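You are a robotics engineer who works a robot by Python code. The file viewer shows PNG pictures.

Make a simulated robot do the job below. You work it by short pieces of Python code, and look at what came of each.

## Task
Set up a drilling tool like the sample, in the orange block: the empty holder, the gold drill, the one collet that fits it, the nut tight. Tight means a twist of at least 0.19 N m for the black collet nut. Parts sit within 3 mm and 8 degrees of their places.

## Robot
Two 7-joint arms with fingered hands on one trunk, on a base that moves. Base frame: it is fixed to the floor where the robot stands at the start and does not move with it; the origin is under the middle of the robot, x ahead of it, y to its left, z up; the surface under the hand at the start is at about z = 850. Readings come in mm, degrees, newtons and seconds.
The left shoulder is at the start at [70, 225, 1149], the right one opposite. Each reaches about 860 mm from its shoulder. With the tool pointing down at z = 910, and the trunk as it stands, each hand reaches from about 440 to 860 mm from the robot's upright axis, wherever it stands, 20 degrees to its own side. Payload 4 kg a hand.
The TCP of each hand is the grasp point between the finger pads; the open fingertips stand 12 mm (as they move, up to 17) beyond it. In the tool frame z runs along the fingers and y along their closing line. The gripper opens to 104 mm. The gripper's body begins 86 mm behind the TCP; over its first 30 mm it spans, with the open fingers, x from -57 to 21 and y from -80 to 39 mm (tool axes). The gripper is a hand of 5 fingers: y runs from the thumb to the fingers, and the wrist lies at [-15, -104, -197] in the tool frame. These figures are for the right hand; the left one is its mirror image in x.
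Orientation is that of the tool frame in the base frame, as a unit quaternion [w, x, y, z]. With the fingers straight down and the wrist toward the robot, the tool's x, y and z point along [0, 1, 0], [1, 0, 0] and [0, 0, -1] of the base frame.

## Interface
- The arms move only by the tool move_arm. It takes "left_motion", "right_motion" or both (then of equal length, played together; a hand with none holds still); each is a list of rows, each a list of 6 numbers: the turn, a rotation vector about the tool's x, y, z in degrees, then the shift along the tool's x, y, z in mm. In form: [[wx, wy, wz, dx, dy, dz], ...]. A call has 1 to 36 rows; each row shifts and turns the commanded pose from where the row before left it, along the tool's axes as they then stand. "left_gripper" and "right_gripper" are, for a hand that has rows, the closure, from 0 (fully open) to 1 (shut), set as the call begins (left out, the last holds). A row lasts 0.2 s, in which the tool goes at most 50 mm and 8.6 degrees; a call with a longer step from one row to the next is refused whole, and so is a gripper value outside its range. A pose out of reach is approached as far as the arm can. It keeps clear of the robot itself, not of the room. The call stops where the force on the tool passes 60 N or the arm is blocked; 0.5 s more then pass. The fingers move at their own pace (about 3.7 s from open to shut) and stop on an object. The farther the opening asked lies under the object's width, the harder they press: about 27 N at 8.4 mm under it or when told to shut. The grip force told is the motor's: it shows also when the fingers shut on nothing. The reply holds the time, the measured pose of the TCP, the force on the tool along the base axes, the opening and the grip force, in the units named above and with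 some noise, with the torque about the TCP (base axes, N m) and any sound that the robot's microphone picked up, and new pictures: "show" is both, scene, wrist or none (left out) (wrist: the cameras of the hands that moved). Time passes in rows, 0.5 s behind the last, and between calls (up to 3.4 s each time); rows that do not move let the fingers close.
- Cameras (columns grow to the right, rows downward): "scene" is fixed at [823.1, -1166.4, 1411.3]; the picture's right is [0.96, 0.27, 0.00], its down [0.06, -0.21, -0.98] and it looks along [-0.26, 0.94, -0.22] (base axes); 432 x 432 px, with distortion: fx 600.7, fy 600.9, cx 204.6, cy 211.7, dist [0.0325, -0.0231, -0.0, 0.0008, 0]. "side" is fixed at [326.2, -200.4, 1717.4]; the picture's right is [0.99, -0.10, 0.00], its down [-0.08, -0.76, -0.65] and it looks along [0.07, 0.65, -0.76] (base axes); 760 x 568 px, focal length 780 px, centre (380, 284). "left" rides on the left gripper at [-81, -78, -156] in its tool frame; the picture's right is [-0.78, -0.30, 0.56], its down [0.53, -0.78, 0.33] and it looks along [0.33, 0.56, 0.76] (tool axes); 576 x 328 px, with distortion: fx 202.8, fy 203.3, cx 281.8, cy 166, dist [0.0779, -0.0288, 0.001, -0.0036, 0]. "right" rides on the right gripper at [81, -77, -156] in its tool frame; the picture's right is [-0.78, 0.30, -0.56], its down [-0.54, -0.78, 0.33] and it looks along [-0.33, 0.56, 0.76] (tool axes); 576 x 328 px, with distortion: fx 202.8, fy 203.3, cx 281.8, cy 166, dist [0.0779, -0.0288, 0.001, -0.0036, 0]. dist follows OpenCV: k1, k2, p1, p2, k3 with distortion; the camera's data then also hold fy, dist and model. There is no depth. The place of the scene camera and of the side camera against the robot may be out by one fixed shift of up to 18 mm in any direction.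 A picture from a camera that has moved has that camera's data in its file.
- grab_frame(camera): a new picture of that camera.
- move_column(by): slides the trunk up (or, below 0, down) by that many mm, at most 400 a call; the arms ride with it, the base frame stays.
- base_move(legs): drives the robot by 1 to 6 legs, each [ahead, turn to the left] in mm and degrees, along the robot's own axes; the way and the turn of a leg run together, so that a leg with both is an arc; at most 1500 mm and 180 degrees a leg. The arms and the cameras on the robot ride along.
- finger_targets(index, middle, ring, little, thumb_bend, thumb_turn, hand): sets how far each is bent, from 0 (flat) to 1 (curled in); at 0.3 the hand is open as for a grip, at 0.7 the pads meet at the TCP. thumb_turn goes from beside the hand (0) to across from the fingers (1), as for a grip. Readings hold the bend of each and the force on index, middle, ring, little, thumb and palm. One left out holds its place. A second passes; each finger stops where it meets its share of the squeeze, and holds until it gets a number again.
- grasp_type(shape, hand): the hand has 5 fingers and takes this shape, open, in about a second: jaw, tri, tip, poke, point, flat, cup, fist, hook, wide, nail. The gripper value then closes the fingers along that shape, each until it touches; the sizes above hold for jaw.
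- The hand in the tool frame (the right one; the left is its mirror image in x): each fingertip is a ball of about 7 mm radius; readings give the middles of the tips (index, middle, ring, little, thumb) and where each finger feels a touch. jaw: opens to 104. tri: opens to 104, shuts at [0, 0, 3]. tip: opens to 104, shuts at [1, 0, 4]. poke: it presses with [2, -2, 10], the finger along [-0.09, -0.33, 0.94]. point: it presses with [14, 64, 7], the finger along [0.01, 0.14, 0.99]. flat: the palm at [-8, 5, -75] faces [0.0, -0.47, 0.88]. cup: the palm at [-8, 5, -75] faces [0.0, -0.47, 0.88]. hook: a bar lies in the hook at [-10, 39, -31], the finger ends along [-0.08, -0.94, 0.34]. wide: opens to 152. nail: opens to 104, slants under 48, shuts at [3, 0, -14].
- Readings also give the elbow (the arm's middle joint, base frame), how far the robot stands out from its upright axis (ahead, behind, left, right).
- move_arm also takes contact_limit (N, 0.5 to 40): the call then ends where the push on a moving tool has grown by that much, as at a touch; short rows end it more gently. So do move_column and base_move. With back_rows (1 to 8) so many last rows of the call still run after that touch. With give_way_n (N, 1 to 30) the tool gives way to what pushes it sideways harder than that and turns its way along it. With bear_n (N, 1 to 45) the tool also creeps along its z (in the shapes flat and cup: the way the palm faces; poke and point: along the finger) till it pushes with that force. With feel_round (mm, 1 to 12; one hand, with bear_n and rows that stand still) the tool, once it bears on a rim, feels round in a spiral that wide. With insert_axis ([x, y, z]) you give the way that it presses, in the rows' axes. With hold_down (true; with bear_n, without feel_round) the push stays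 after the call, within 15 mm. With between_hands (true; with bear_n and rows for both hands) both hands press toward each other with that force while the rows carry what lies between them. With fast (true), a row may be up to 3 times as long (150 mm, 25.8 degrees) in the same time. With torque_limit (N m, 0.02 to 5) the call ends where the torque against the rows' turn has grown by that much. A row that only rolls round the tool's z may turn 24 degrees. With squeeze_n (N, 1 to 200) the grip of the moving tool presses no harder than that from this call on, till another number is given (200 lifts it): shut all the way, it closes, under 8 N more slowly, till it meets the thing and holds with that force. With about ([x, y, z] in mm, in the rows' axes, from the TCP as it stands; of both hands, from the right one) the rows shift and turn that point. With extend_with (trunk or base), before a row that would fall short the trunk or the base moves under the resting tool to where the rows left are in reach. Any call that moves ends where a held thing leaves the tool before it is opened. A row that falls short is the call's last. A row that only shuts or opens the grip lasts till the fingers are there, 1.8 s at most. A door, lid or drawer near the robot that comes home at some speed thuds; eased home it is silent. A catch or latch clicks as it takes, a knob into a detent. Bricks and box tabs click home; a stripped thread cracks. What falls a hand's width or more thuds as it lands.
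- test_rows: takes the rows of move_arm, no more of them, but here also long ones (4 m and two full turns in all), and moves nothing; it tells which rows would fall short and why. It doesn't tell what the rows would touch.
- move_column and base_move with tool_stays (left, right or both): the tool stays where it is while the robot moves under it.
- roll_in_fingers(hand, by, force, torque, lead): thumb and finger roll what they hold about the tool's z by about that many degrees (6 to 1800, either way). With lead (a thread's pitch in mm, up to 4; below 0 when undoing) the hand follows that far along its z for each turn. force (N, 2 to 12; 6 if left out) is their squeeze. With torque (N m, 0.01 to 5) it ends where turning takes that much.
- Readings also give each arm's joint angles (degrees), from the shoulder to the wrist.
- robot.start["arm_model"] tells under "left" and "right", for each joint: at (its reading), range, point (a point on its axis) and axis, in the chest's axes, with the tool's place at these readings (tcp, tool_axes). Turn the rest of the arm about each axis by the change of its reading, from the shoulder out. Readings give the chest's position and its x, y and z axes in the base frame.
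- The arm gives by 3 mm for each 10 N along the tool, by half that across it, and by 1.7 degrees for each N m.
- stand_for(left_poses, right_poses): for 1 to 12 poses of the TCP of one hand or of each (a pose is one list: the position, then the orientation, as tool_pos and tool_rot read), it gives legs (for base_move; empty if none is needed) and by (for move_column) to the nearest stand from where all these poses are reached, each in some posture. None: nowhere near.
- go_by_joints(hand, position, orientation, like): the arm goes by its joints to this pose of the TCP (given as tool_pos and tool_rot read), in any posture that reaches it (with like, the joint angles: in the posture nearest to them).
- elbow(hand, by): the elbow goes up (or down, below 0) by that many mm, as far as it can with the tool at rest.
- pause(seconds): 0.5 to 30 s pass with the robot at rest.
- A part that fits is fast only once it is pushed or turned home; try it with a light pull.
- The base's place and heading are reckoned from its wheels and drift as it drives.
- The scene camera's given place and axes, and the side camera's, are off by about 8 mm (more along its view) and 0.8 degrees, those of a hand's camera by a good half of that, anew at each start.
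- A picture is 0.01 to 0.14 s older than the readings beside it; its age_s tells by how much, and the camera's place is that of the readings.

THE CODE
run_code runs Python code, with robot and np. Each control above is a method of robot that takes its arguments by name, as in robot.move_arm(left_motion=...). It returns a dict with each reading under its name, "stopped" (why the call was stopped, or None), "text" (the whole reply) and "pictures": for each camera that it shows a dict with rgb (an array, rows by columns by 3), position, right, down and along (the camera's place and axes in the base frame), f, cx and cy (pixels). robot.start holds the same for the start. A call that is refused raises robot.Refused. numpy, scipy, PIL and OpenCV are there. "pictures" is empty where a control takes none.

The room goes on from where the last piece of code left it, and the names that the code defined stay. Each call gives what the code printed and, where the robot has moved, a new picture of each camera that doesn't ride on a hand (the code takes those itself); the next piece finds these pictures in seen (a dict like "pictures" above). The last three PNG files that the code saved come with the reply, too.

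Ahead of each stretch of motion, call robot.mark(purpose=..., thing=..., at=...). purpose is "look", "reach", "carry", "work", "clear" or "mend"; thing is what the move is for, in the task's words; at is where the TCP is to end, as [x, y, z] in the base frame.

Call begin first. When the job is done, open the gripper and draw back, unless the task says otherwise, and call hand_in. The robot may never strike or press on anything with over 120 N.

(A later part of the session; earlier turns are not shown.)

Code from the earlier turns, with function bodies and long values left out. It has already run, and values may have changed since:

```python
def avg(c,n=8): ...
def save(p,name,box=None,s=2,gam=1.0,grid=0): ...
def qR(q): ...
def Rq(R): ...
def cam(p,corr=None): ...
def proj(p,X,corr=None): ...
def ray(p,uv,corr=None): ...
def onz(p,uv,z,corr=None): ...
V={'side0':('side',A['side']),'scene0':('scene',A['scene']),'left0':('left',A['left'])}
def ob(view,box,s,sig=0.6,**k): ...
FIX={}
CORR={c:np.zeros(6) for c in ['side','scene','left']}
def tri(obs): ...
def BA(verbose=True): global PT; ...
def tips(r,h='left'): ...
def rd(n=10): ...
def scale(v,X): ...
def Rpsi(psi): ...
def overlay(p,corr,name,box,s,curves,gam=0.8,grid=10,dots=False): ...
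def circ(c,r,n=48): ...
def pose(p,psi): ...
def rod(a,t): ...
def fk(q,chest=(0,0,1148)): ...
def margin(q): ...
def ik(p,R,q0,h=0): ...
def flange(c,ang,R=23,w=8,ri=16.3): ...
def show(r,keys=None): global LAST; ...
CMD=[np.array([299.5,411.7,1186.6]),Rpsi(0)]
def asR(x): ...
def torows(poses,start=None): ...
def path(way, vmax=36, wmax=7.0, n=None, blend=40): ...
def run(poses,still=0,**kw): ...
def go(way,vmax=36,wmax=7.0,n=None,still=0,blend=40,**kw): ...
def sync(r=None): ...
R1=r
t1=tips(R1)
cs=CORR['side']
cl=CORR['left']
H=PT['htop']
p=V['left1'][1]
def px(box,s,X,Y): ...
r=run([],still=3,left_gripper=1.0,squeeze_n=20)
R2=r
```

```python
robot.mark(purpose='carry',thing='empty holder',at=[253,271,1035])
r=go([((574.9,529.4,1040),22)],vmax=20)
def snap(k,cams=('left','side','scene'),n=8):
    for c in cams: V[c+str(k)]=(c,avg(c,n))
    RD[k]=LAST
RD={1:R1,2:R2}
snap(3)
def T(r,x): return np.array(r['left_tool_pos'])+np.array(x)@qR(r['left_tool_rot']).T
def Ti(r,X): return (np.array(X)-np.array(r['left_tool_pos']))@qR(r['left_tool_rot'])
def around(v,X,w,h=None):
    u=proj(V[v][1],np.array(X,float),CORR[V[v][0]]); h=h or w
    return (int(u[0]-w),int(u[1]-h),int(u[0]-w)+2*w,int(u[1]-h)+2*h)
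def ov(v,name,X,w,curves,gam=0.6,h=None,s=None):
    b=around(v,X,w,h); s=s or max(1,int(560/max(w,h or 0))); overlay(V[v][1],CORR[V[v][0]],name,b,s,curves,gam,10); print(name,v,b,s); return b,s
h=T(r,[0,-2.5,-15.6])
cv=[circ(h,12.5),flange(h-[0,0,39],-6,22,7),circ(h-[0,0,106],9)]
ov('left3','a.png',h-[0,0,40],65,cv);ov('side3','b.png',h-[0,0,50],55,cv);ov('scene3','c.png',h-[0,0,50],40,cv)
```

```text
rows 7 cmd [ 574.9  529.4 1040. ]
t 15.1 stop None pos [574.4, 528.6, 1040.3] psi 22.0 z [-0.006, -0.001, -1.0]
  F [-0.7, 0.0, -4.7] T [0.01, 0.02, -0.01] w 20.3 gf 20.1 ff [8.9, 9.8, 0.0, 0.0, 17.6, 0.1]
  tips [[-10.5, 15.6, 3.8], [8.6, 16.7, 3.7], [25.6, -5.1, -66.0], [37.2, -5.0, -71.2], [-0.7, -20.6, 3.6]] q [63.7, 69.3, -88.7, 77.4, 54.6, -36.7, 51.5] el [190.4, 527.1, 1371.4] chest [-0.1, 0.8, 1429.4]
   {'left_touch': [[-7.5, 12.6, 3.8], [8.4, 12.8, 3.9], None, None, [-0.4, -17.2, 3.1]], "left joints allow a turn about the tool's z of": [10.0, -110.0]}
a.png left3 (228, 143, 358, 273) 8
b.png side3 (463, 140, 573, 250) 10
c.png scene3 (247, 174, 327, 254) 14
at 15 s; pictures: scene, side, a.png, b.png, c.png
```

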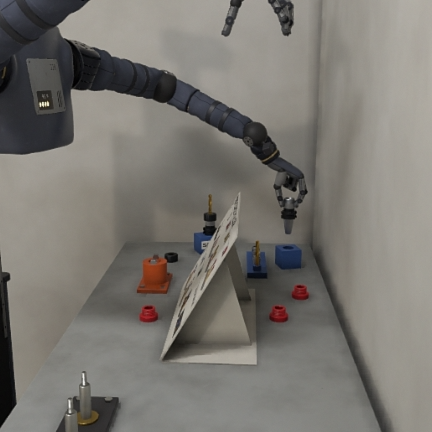

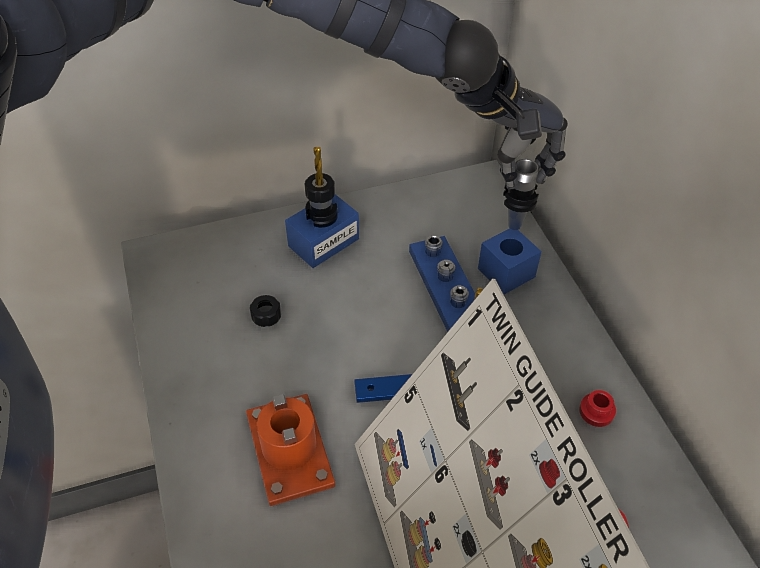

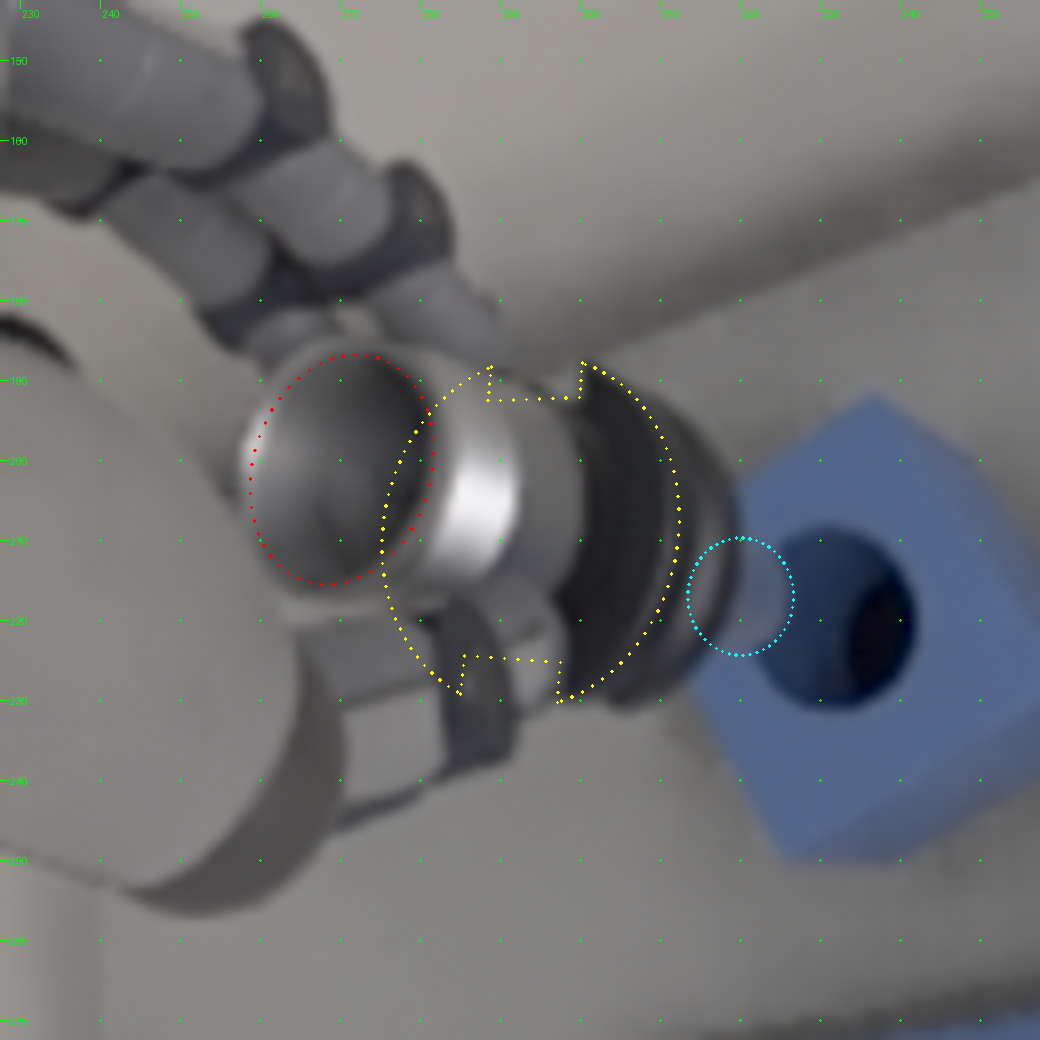

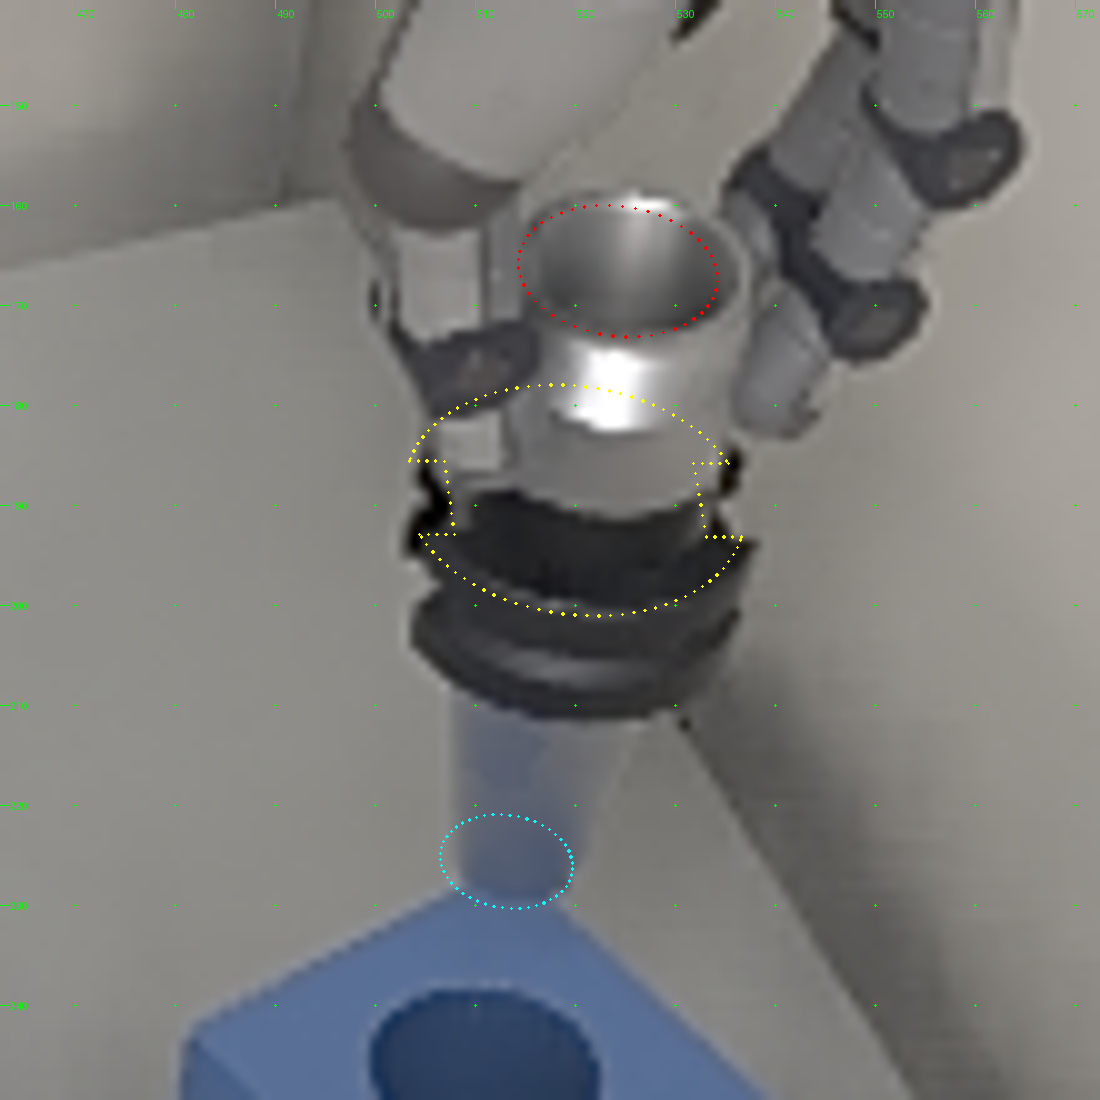

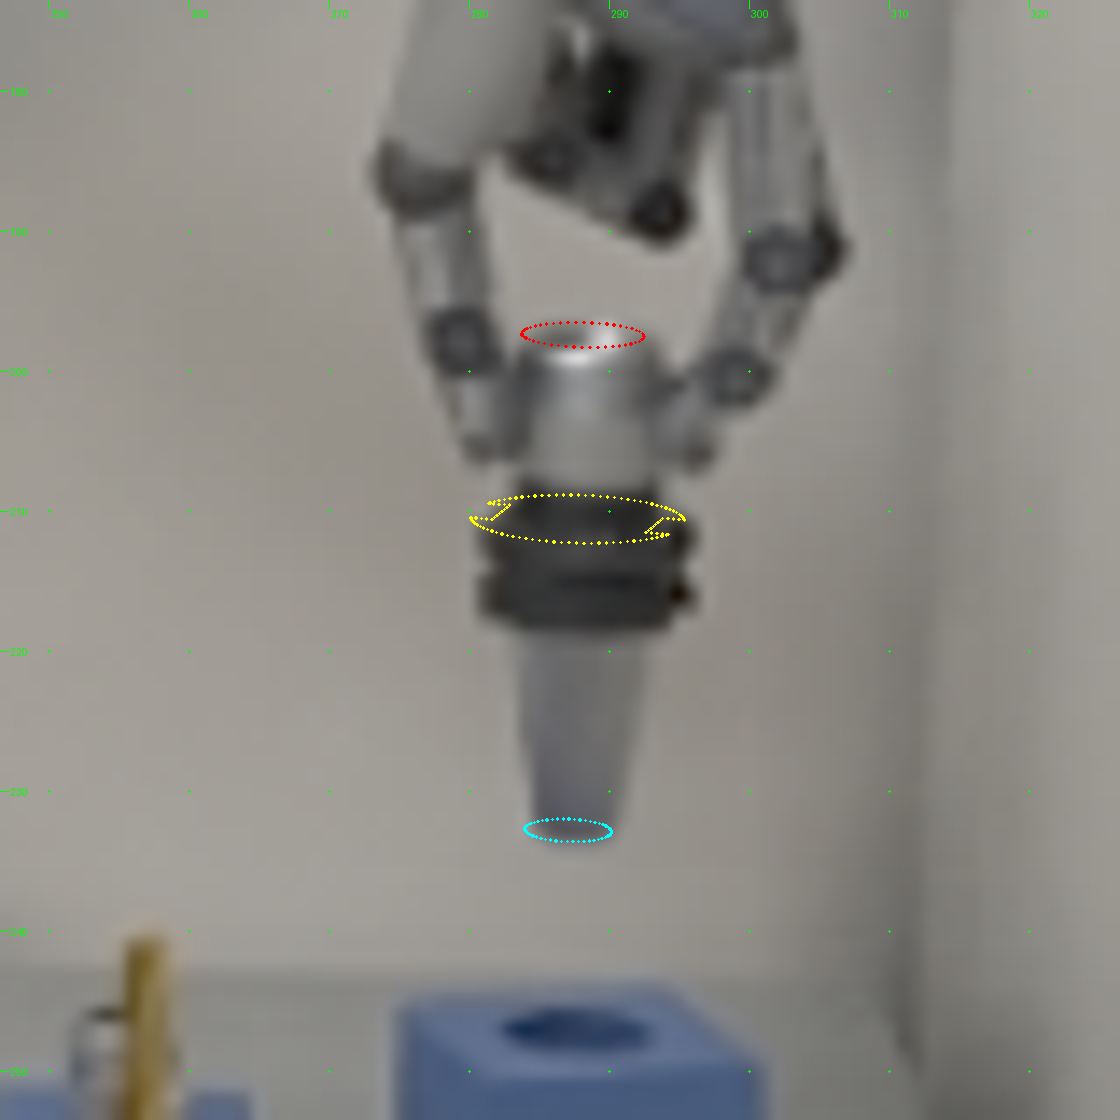

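```python
robot.mark(purpose='carry',thing='empty holder',at=[253,272,1012])
r=go([((420,460,1052),-8,80),((252.5,272.5,1040),-49.4,20),((252.5,272.5,1012),-49.4)],vmax=32,wmax=6)
snap(4)
h=T(r,[0,-1.5,-15.6]); O=PT['hole']
cv=[circ(h,12.5),flange(h-[0,0,39],102.6,22,7),circ(h-[0,0,106],8.5),circ(O,17),np.array([PT[k] for k in ['kN','kS','bSW','bSE','bNW','oSW','oSE','oNW','oNE']])]
ov('left4','a.png',h-[0,0,70],85,cv);ov('side4','b.png',h-[0,0,80],65,cv);ov('scene4','c.png',h-[0,0,80],45,cv)
```

```text
rows 16 cmd [ 252.5  272.5 1012. ]
t 18.7 stop None pos [251.6, 269.3, 1011.9] psi -49.3 z [-0.001, 0.002, -1.0]
  F [-0.4, -0.3, -4.9] T [0.03, 0.0, -0.03] w 20.2 gf 20.3 ff [8.2, 11.1, 0.0, 0.0, 18.1, 0.0]
  tips [[-10.5, 15.6, 3.8], [8.6, 16.7, 3.7], [25.6, -5.1, -66.0], [37.2, -5.0, -71.2], [-0.7, -20.6, 3.6]] q [54.1, 91.6, -114.1, 134.7, 13.3, -16.6, 35.5] el [71.1, 554.8, 1417.1] chest [1.0, 0.8, 1428.4]
   {'left_touch': [[-6.1, 12.7, 3.8], [7.2, 12.6, 4.6], None, None, [1.3, -17.0, 2.7]], "left joints allow a turn about the tool's z of": [0.0, 0.0]}
a.png left4 (221, 126, 391, 296) 6
b.png side4 (214, 342, 344, 472) 8
c.png scene4 (107, 204, 197, 294) 12
at 19 s; pictures: scene, side, a.png, b.png, c.png
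```

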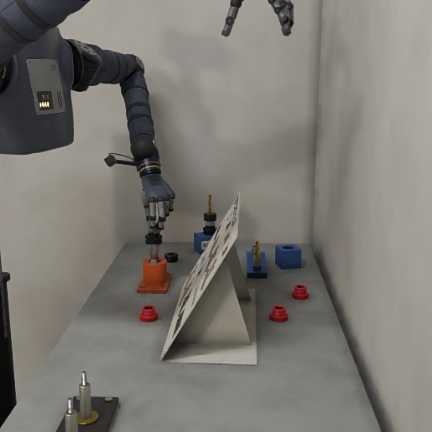

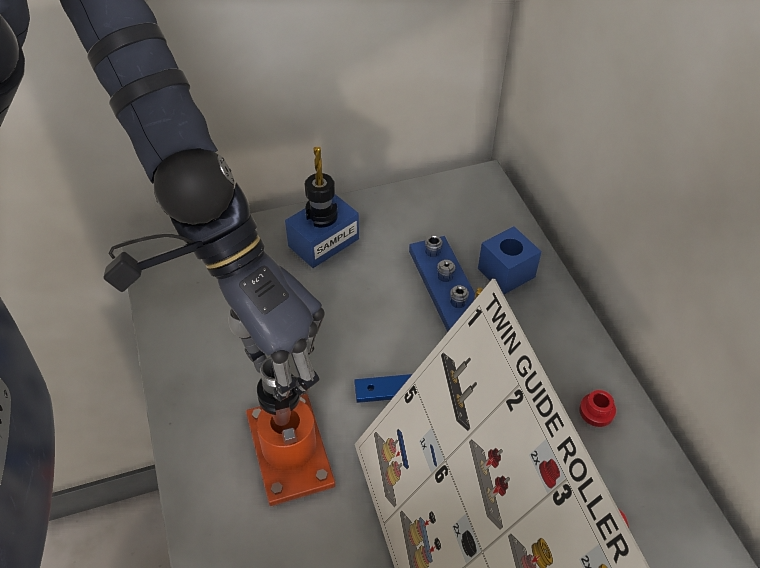

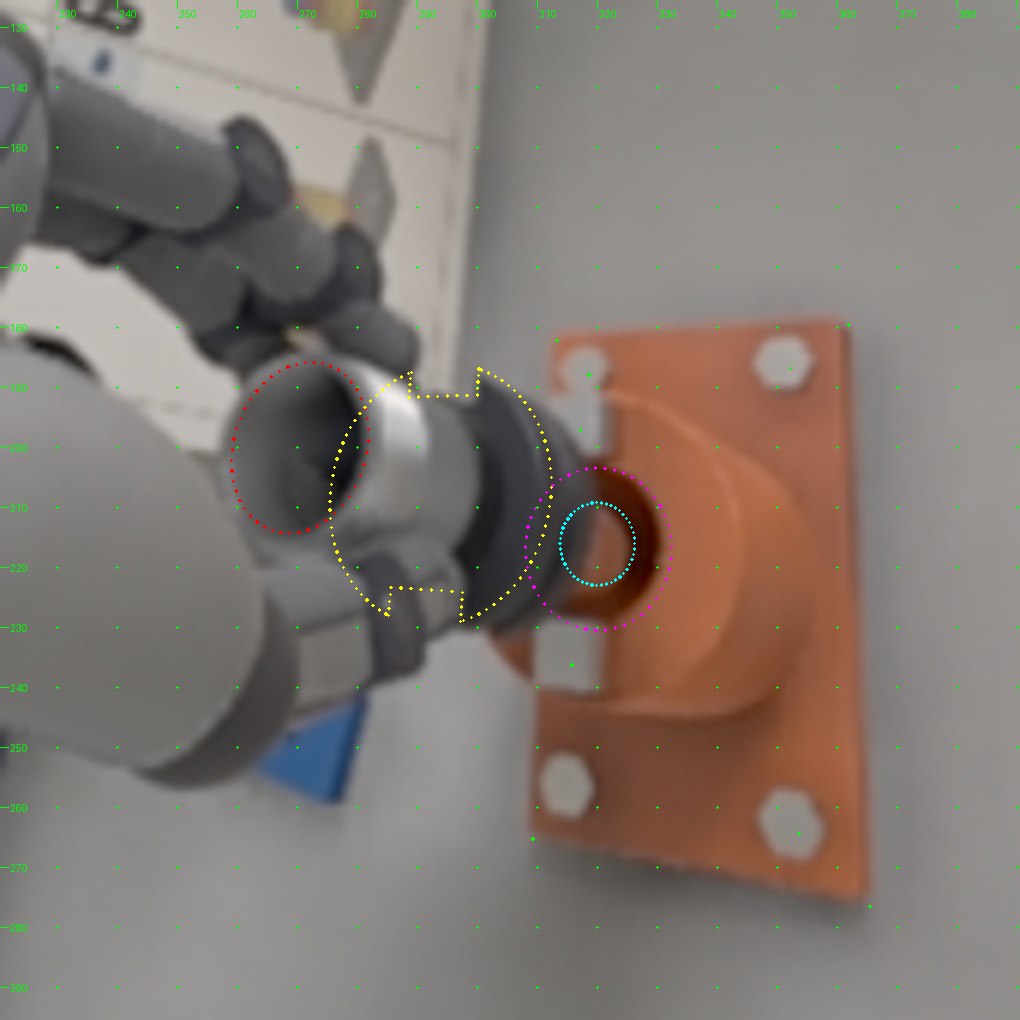

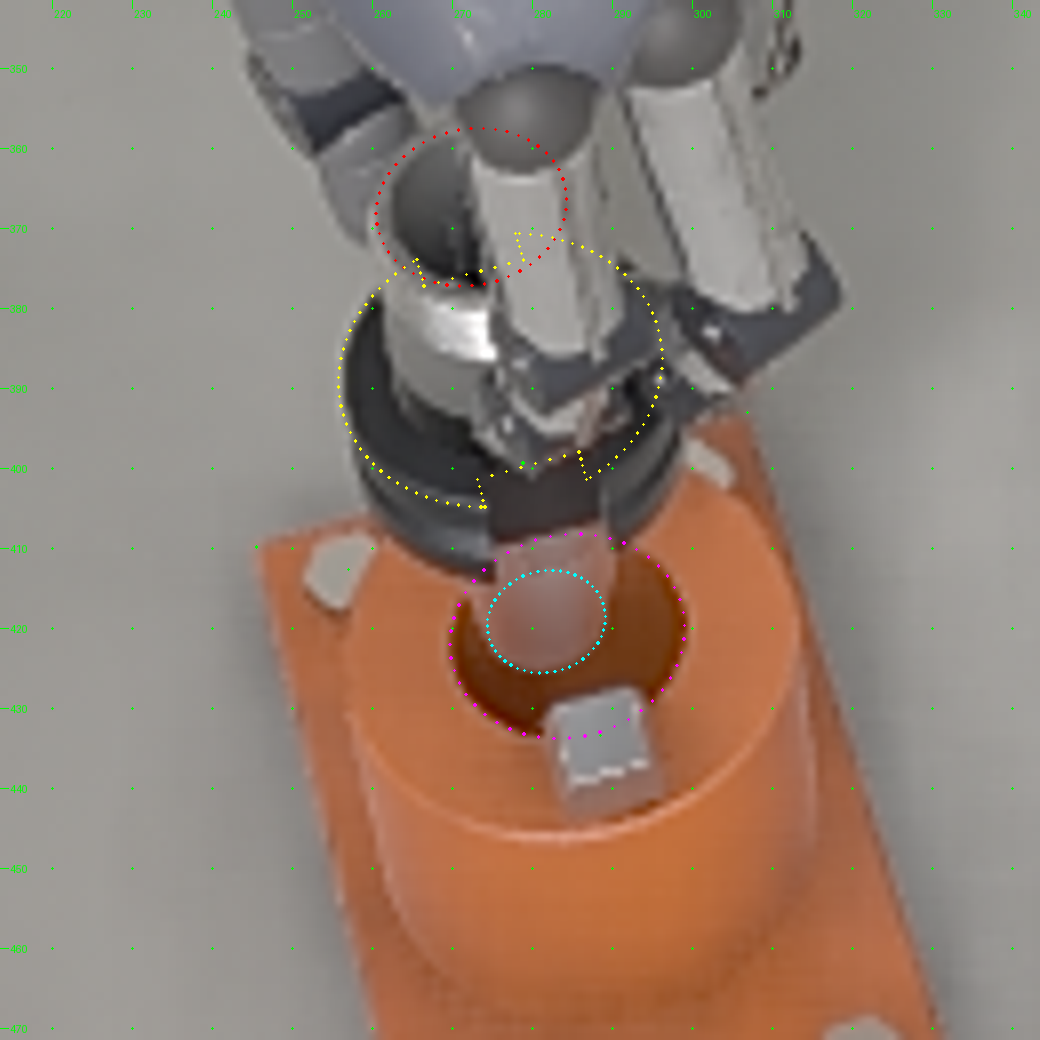

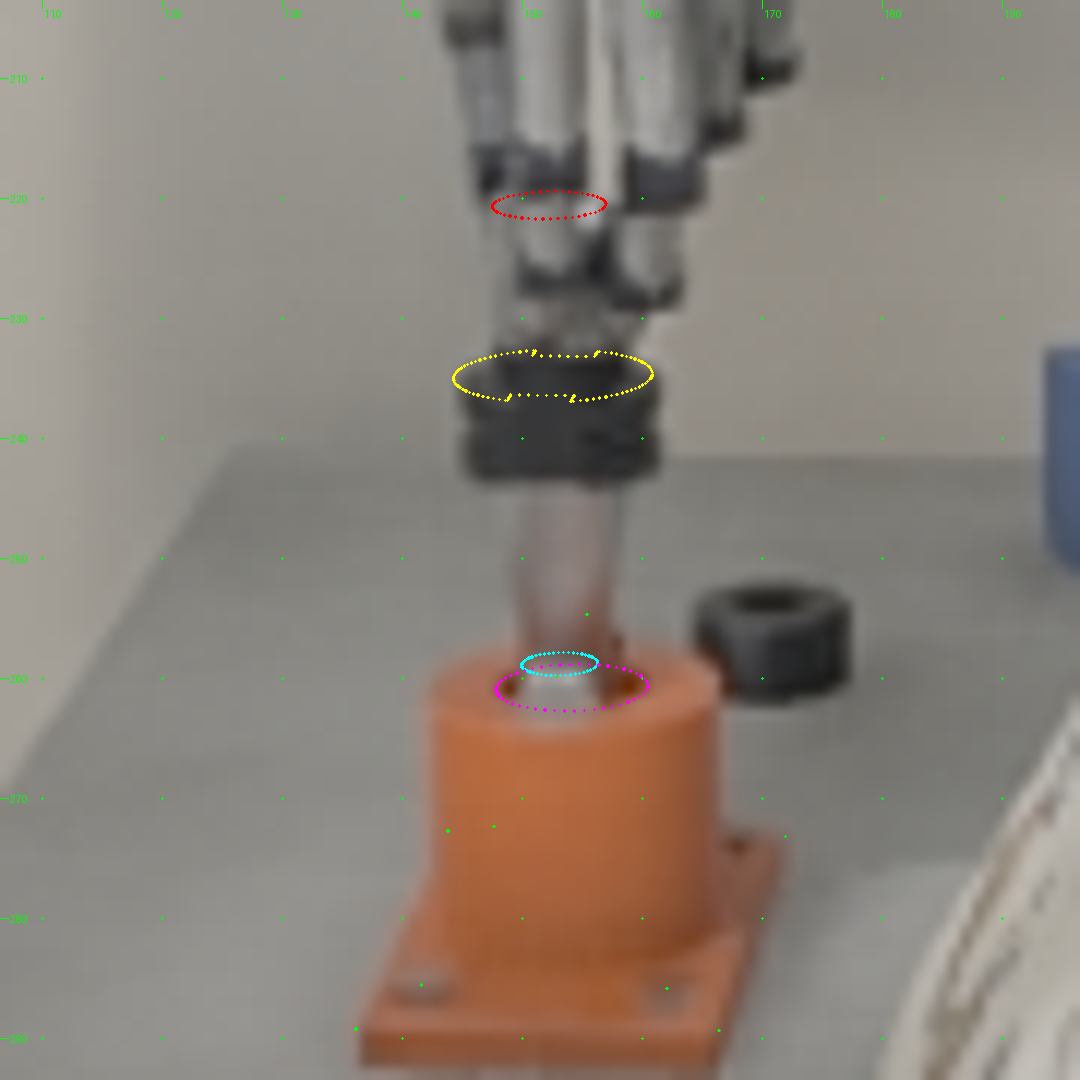

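```python
Rs_=[];Cs_=[]
for k in [1,2,3,4]:
    Rc,C=cam(V['left%d'%k][1]); Rt=qR(RD[k]['left_tool_rot']); Rs_.append(Rc@Rt); Cs_.append(Ti(RD[k],C))
print(np.array(Cs_)); u,_,vt=np.linalg.svd(np.mean(Rs_,0)); RCT=u@vt; CT=np.mean(Cs_,0)
def now():
    Rc,C=cam(robot.grab_frame(camera='left')['pictures']['left']); Rt=Rc.T@RCT
    r=dict(LAST); r['left_tool_pos']=C-Rt@CT; r['left_tool_rot']=Rq(Rt)
    print('now',r['left_tool_pos'],'psi %.2f'%np.degrees(np.arctan2(Rt[1,1],Rt[0,1])),np.round(Rt[:,2],4).tolist(),'cmd',CMD[0]); return r
def snap(k,cams=('left','side','scene'),n=8):
    for c in cams: V[c+str(k)]=(c,avg(c,n))
    RD[k]=now(); return RD[k]
r=snap(5)
h=T(r,[0,-1.5,-15.6])
cv=[circ(h,12.5),flange(h-[0,0,55],102.6,22,7.5),circ(h-[0,0,106],8.5),circ(O,17),np.array([PT[k] for k in ['kN','kS','bSW','bSE','bNW','oSW','oSE','oNW','oNE']])]
ov('left5','a.png',h-[0,0,90],65,cv);ov('side5','b.png',h-[0,0,80],45,cv)
```

```text
[[ -82.64  -77.49 -154.76]
 [ -81.63  -78.45 -154.13]
 [ -82.62  -78.34 -154.46]
 [ -82.66  -77.97 -155.41]]
now [ 251.26  269.32 1012.47] psi -49.32 [-0.0019, 0.004, -1.0] cmd [ 252.5  272.5 1012. ]
a.png left5 (249, 149, 379, 279) 8
b.png side5 (234, 362, 324, 452) 12
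at 19 s; pictures: a.png, b.png
```

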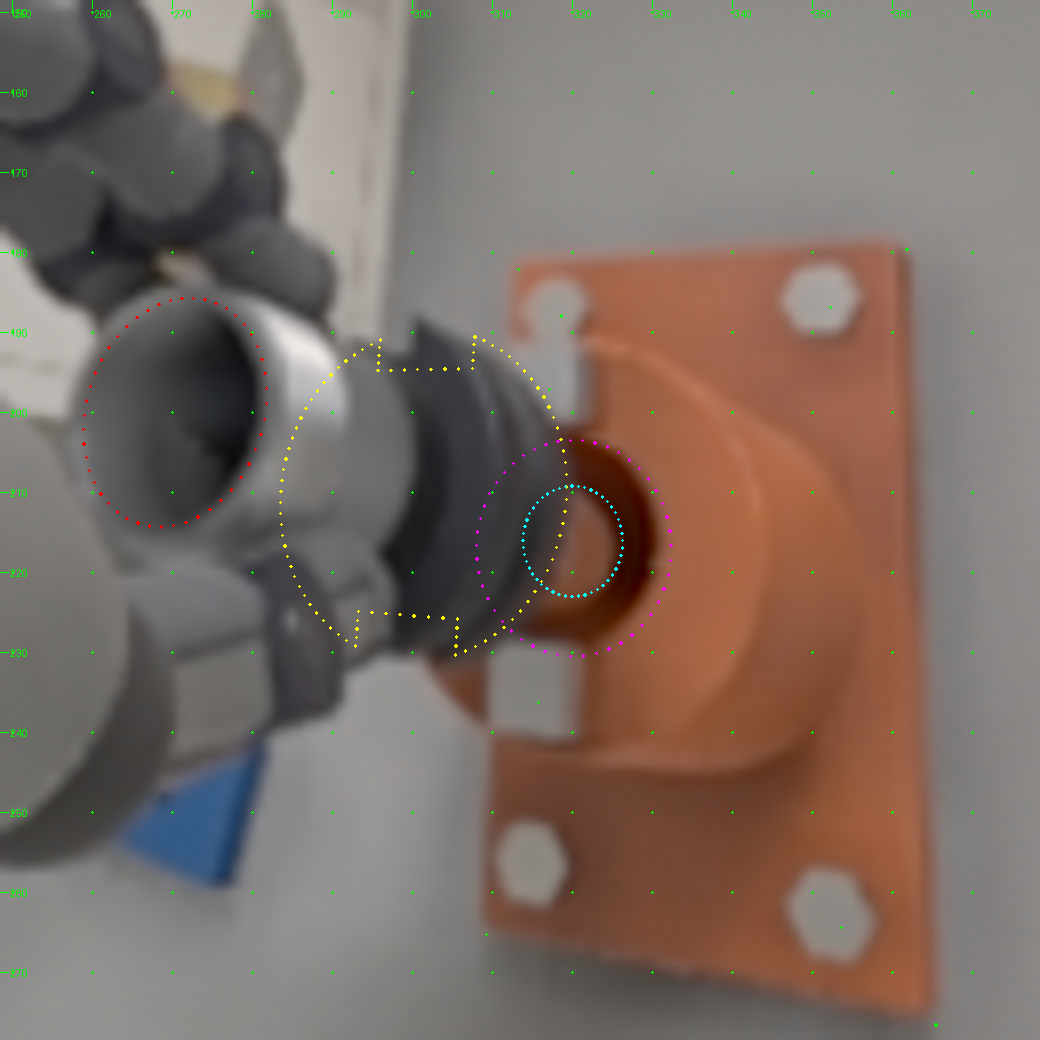

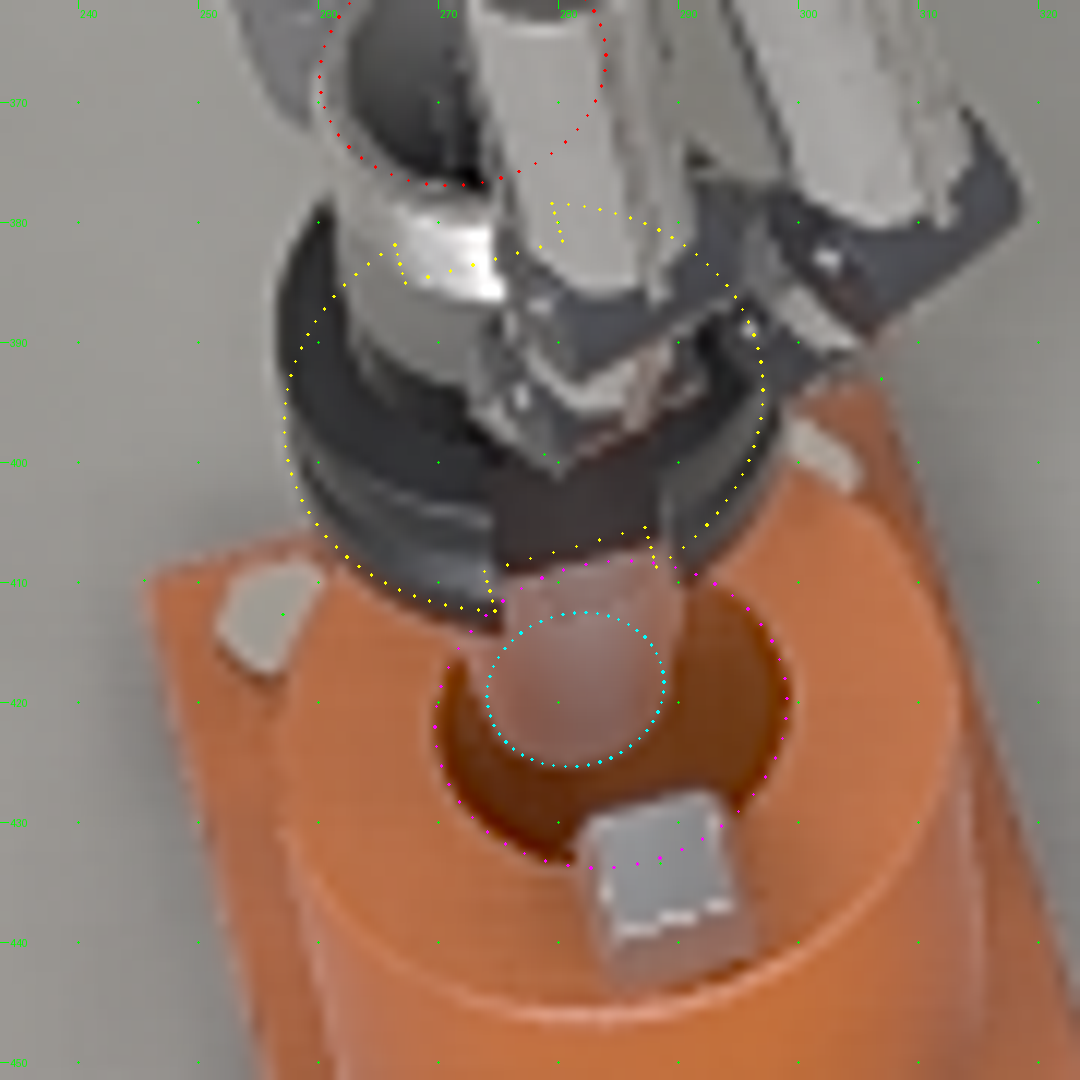

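```python
robot.mark(purpose='carry',thing='empty holder',at=[253,269,958])
c=CMD[0]+[2,-0.2,0]
P_=[((c[0],c[1],z),-49.4) for z in [1002,992,982,975,971,968,965,962,960,958,956,954,952]]
r=run(P_,contact_limit=7); print(r['text'][:300])
r=snap(6)
h=np.array([O[0],O[1],974.])
cv=[circ(h,12.5),flange(h-[0,0,39],102.6,22,7.5),np.array([PT[k] for k in ['kN','kS','bSW','bSE','bNW','oSW','oSE','oNW','oNE']])]
ov('left6','a.png',h-[0,0,50],70,cv);ov('side6','b.png',h-[0,0,40],45,cv);ov('scene6','c.png',h-[0,0,40],35,cv)
```

```text
rows 13 cmd [254.5 272.3 952. ]
t 22.3 stop stopped in row 12 (left hand): the force on the tool changed by as much as was asked; the commanded pose now lies on the row's line, as far along as the tool got pos [255.2, 269.4, 960.9] psi -49.3 z [-0.001, 0.002, -1.0]
  F [-2.5, -1.0, -2.3] T [-0.04, 0.01, 0.05] w 20.9 gf 20.1 ff [10.4, 10.9, 0.0, 0.0, 18.9, 0.1]
  tips [[-8.8, 16.0, 4.4], [8.5, 16.7, 3.5], [25.6, -5.1, -66.0], [37.2, -5.0, -71.2], [-0.5, -22.1, 3.9]] q [46.2, 83.6, -112.1, 126.1, -10.3, -15.3, 58.4] el [105.6, 549.6, 1384.0] chest [0.6, -0.4, 1427.8]
   {'left_touch': [[-7.1, 12.4, 3.4], [6.7, 11.9, 3.6], None, None, [0.6, -16.9, 2.9]], "left joints allow a turn about the tool's z of": [0.0, -140.0], 'stopped in row 12 (left hand)': "the force on the tool changed by as much as was asked; the commanded pose now lies on the row's line, as far along as the tool got"}
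t: 22.3
left_tool_pos: [255.2, 269.4, 960.9]
left_tool_rot: [-0.001, 0.938, 0.348, 0.0]
left_ft_force: [-2.5, -1.0, -2.3]
left_torque: [-0.04, 0.01, 0.05]
left_grip_width: 20.9
left_gripper_force: 20.1
left_shape: tri
left_bend: [0.63, 0.63, 1.0, 1.0, 0.59, 1.0]
left_finger forces: [10.4, 10.9, 0.0,
now [253.92 268.72 961.86] psi -49.28 [-0.0029, 0.0035, -1.0] cmd [254.5 272.3 952. ]
a.png left6 (229, 140, 369, 280) 8
b.png side6 (238, 367, 328, 457) 12
c.png scene6 (119, 219, 189, 289) 16
at 22 s; pictures: scene, side, a.png, b.png, c.png
```

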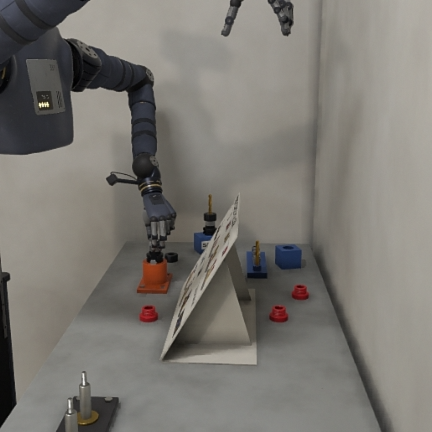

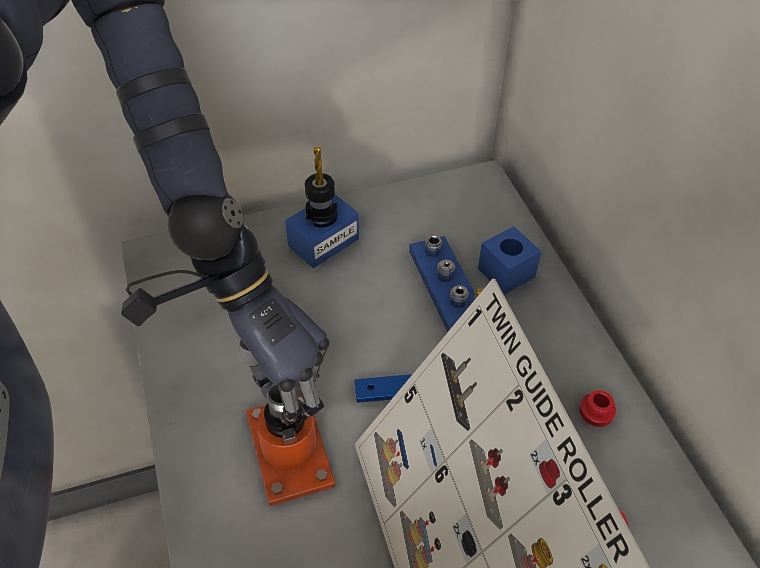

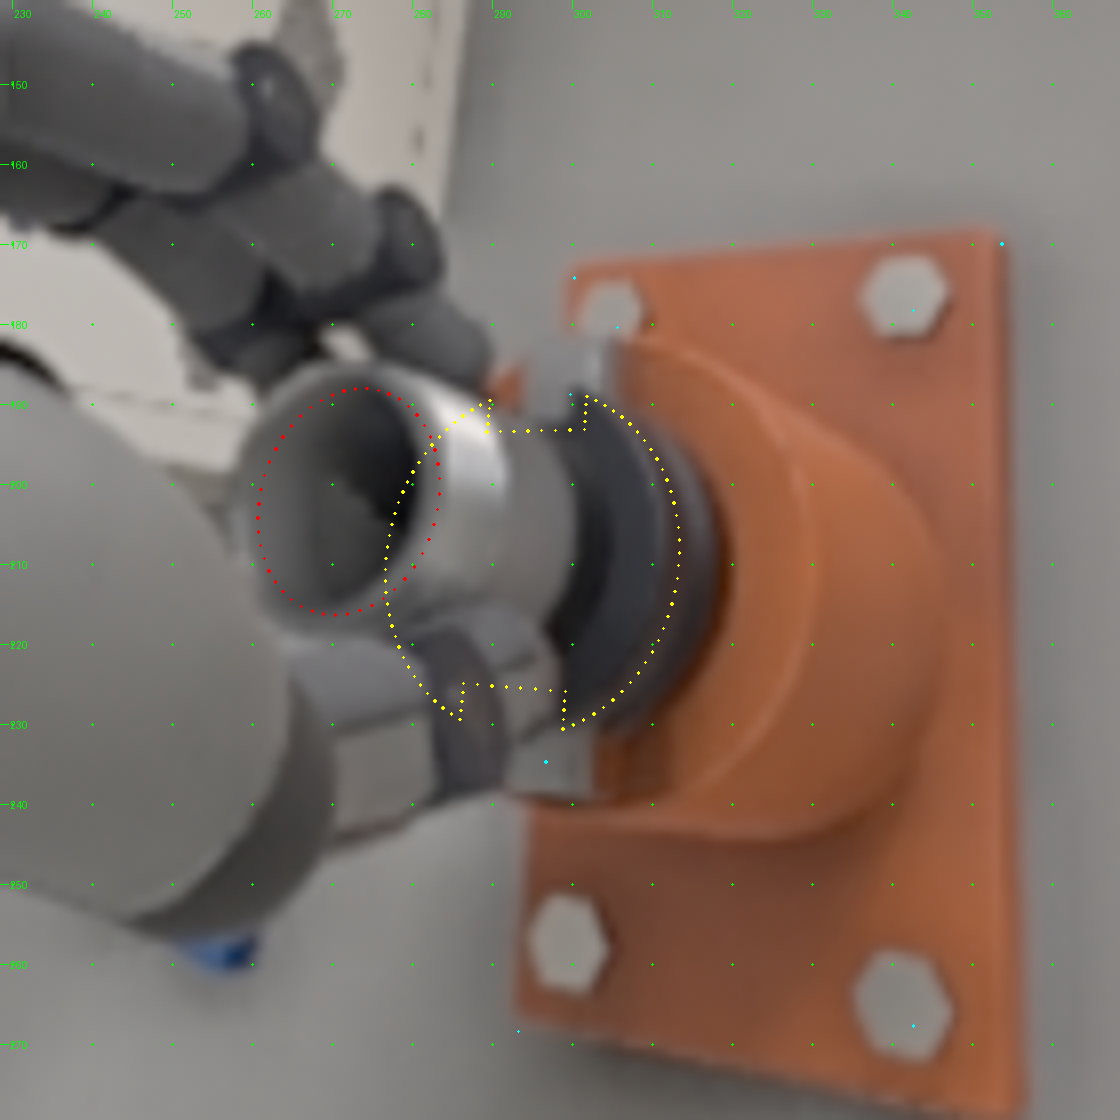

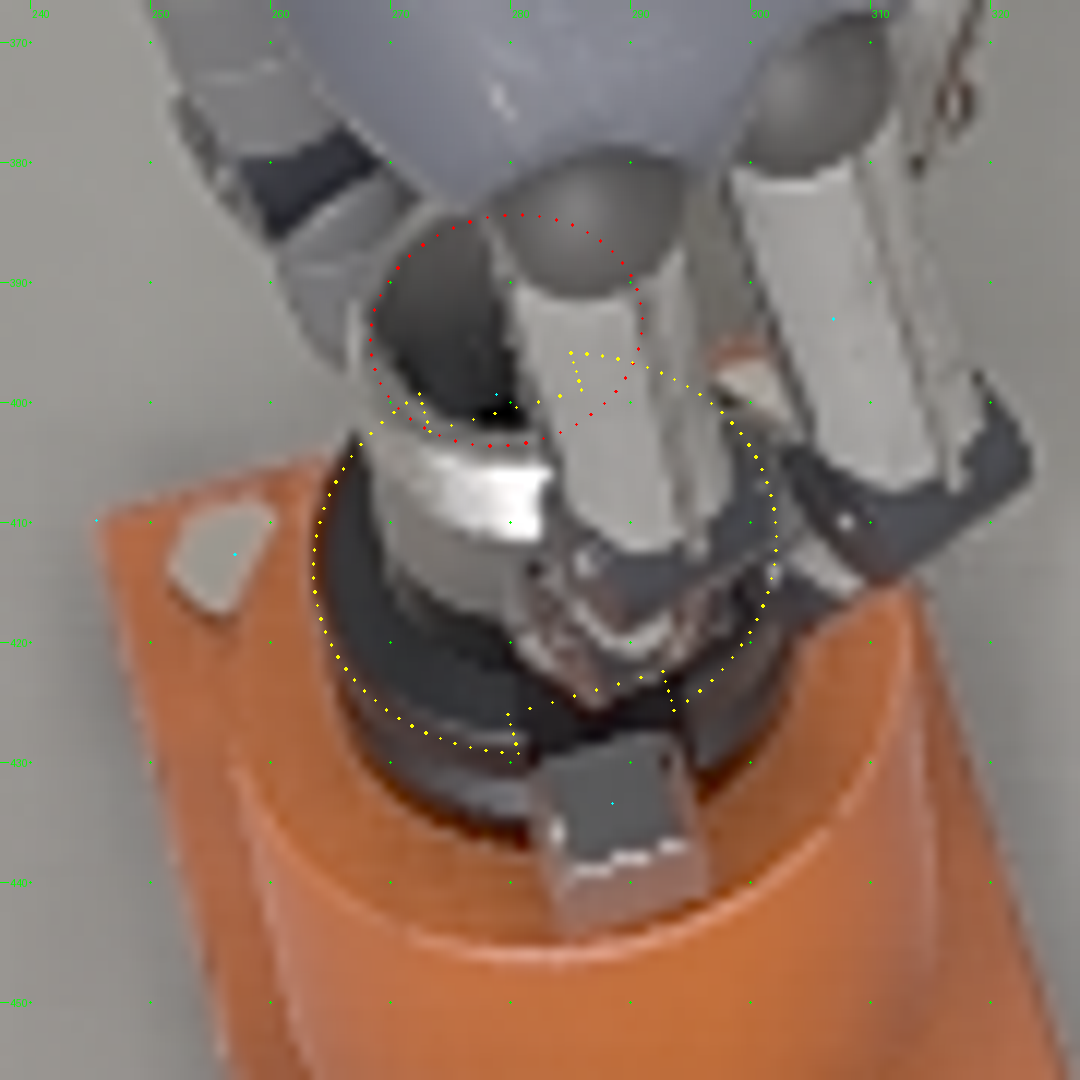

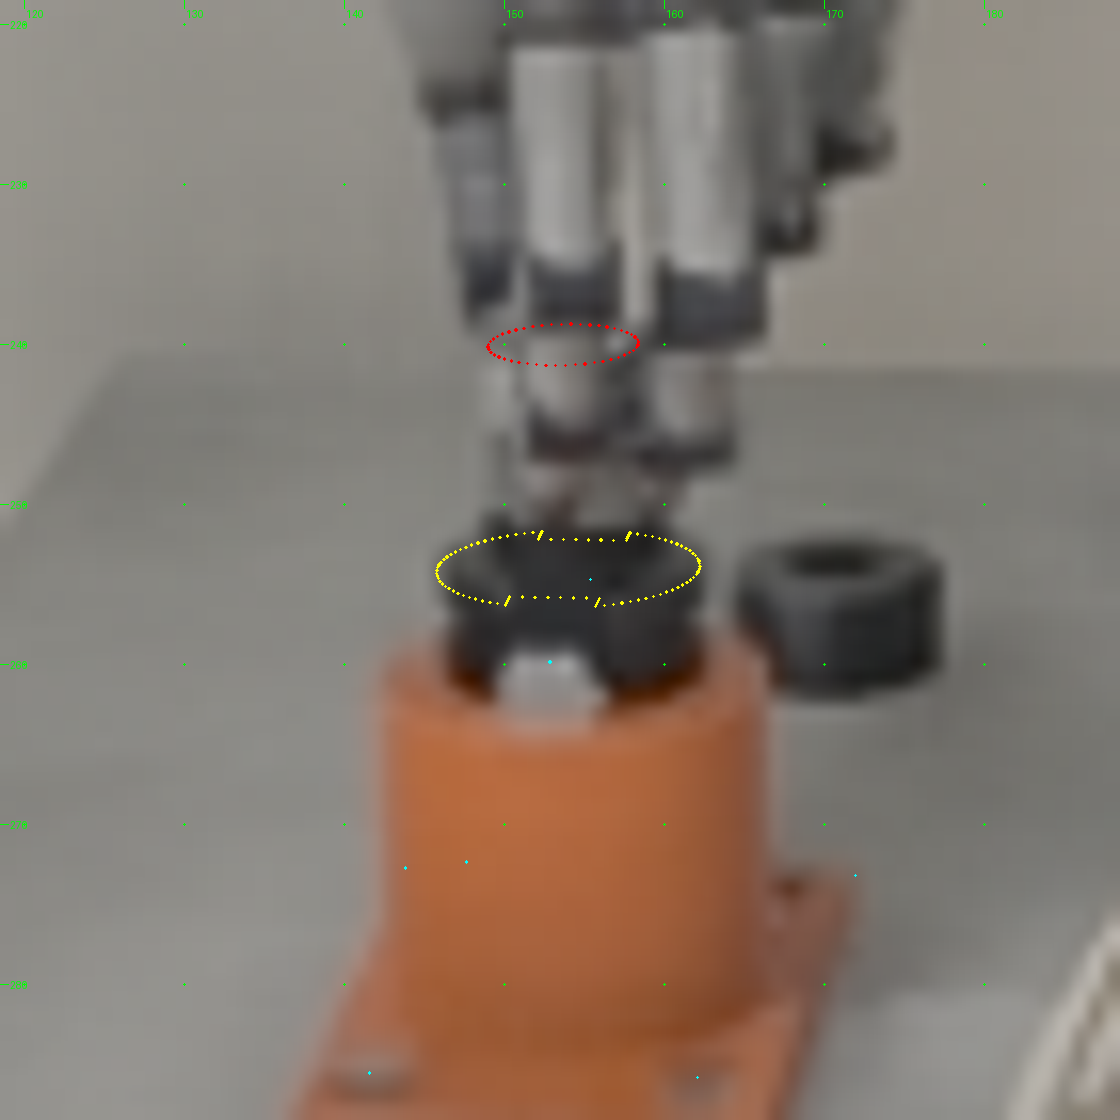

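```python
CMD[:]=[np.array([254.6,269.3,961.]),Rpsi(-49.4)]
robot.mark(purpose='clear',thing='empty holder',at=[255,269,961])
r=run([],still=1,left_gripper=0.5)
c3=PT['c3']
robot.mark(purpose='reach',thing='collet that fits the drill',at=[493,470,915])
if r['left_grip_width']>42:
    r=go([((254.6,269.3,1020),-49.4,25),((380,420,1010),-25,60),((493.5,469.5,965),-5,30),((493.5,469.5,915),-5)],vmax=36)
    r=snap(7)
    cv=[circ(c3,5),circ(c3-[0,0,4],12.5),circ(c3-[0,0,10],12.5),tips(r),circ([c3[0],c3[1],865],11)]
    ov('left7','a.png',c3,55,cv);ov('side7','b.png',c3,50,cv)
    h=np.array([O[0],O[1],975.])
    ov('side7','c.png',h-[0,0,40],45,[circ(h,12.5),flange(h-[0,0,39],102.6,22,7.5)])
```

```text
rows 1 cmd [254.6 269.3 961. ]
t 23.9 stop None pos [255.1, 269.7, 960.2] psi -49.3 z [0.0, 0.004, -1.0]
  F [0.6, 0.1, -0.9] T [0.03, 0.0, 0.0] w 52.8 gf 0.0 ff [0.1, 0.0, 0.0, 0.0, 0.0, 0.1]
  tips [[-8.3, 32.8, 3.5], [7.6, 32.7, 3.9], [25.2, -6.4, -56.2], [36.3, -7.8, -62.1], [-0.2, -34.0, 3.4]] q [46.1, 83.5, -112.0, 125.8, -10.5, -15.1, 58.5] el [106.1, 548.7, 1385.3] chest [0.5, -0.5, 1427.9]
   {'left_mean force': [-0.7, -0.45, -0.4], 'right_mean force': [-0.06, -0.13, 0.08], "left joints allow a turn about the tool's z of": [0.0, -140.0]}
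rows 14 cmd [493.5 469.5 915. ]
t 27.2 stop None pos [493.6, 471.2, 913.1] psi -4.9 z [-0.004, 0.002, -1.0]
  F [0.4, 0.2, -0.1] T [0.04, -0.01, -0.05] w 52.3 gf 0.0 ff [0.1, 0.1, 0.0, 0.1, 0.1, 0.0]
  tips [[-8.3, 32.8, 3.5], [7.6, 32.7, 3.9], [25.2, -6.4, -56.2], [37.0, -8.0, -61.7], [-0.2, -34.0, 3.4]] q [47.6, 68.0, -93.3, 76.9, 53.6, -9.5, 34.5] el [172.6, 522.8, 1333.8] chest [0.3, 0.5, 1428.4]
   {"left joints allow a turn about the tool's z of": [0.0, -170.0]}
now [491.77 471.81 914.31] psi -4.95 [-0.0046, -0.0002, -1.0] cmd [493.5 469.5 915. ]
a.png left7 (238, 148, 348, 258) 10
b.png side7 (409, 239, 509, 339) 11
c.png side7 (237, 367, 327, 457) 12
at 27 s; pictures: scene, side, a.png, b.png, c.png
```

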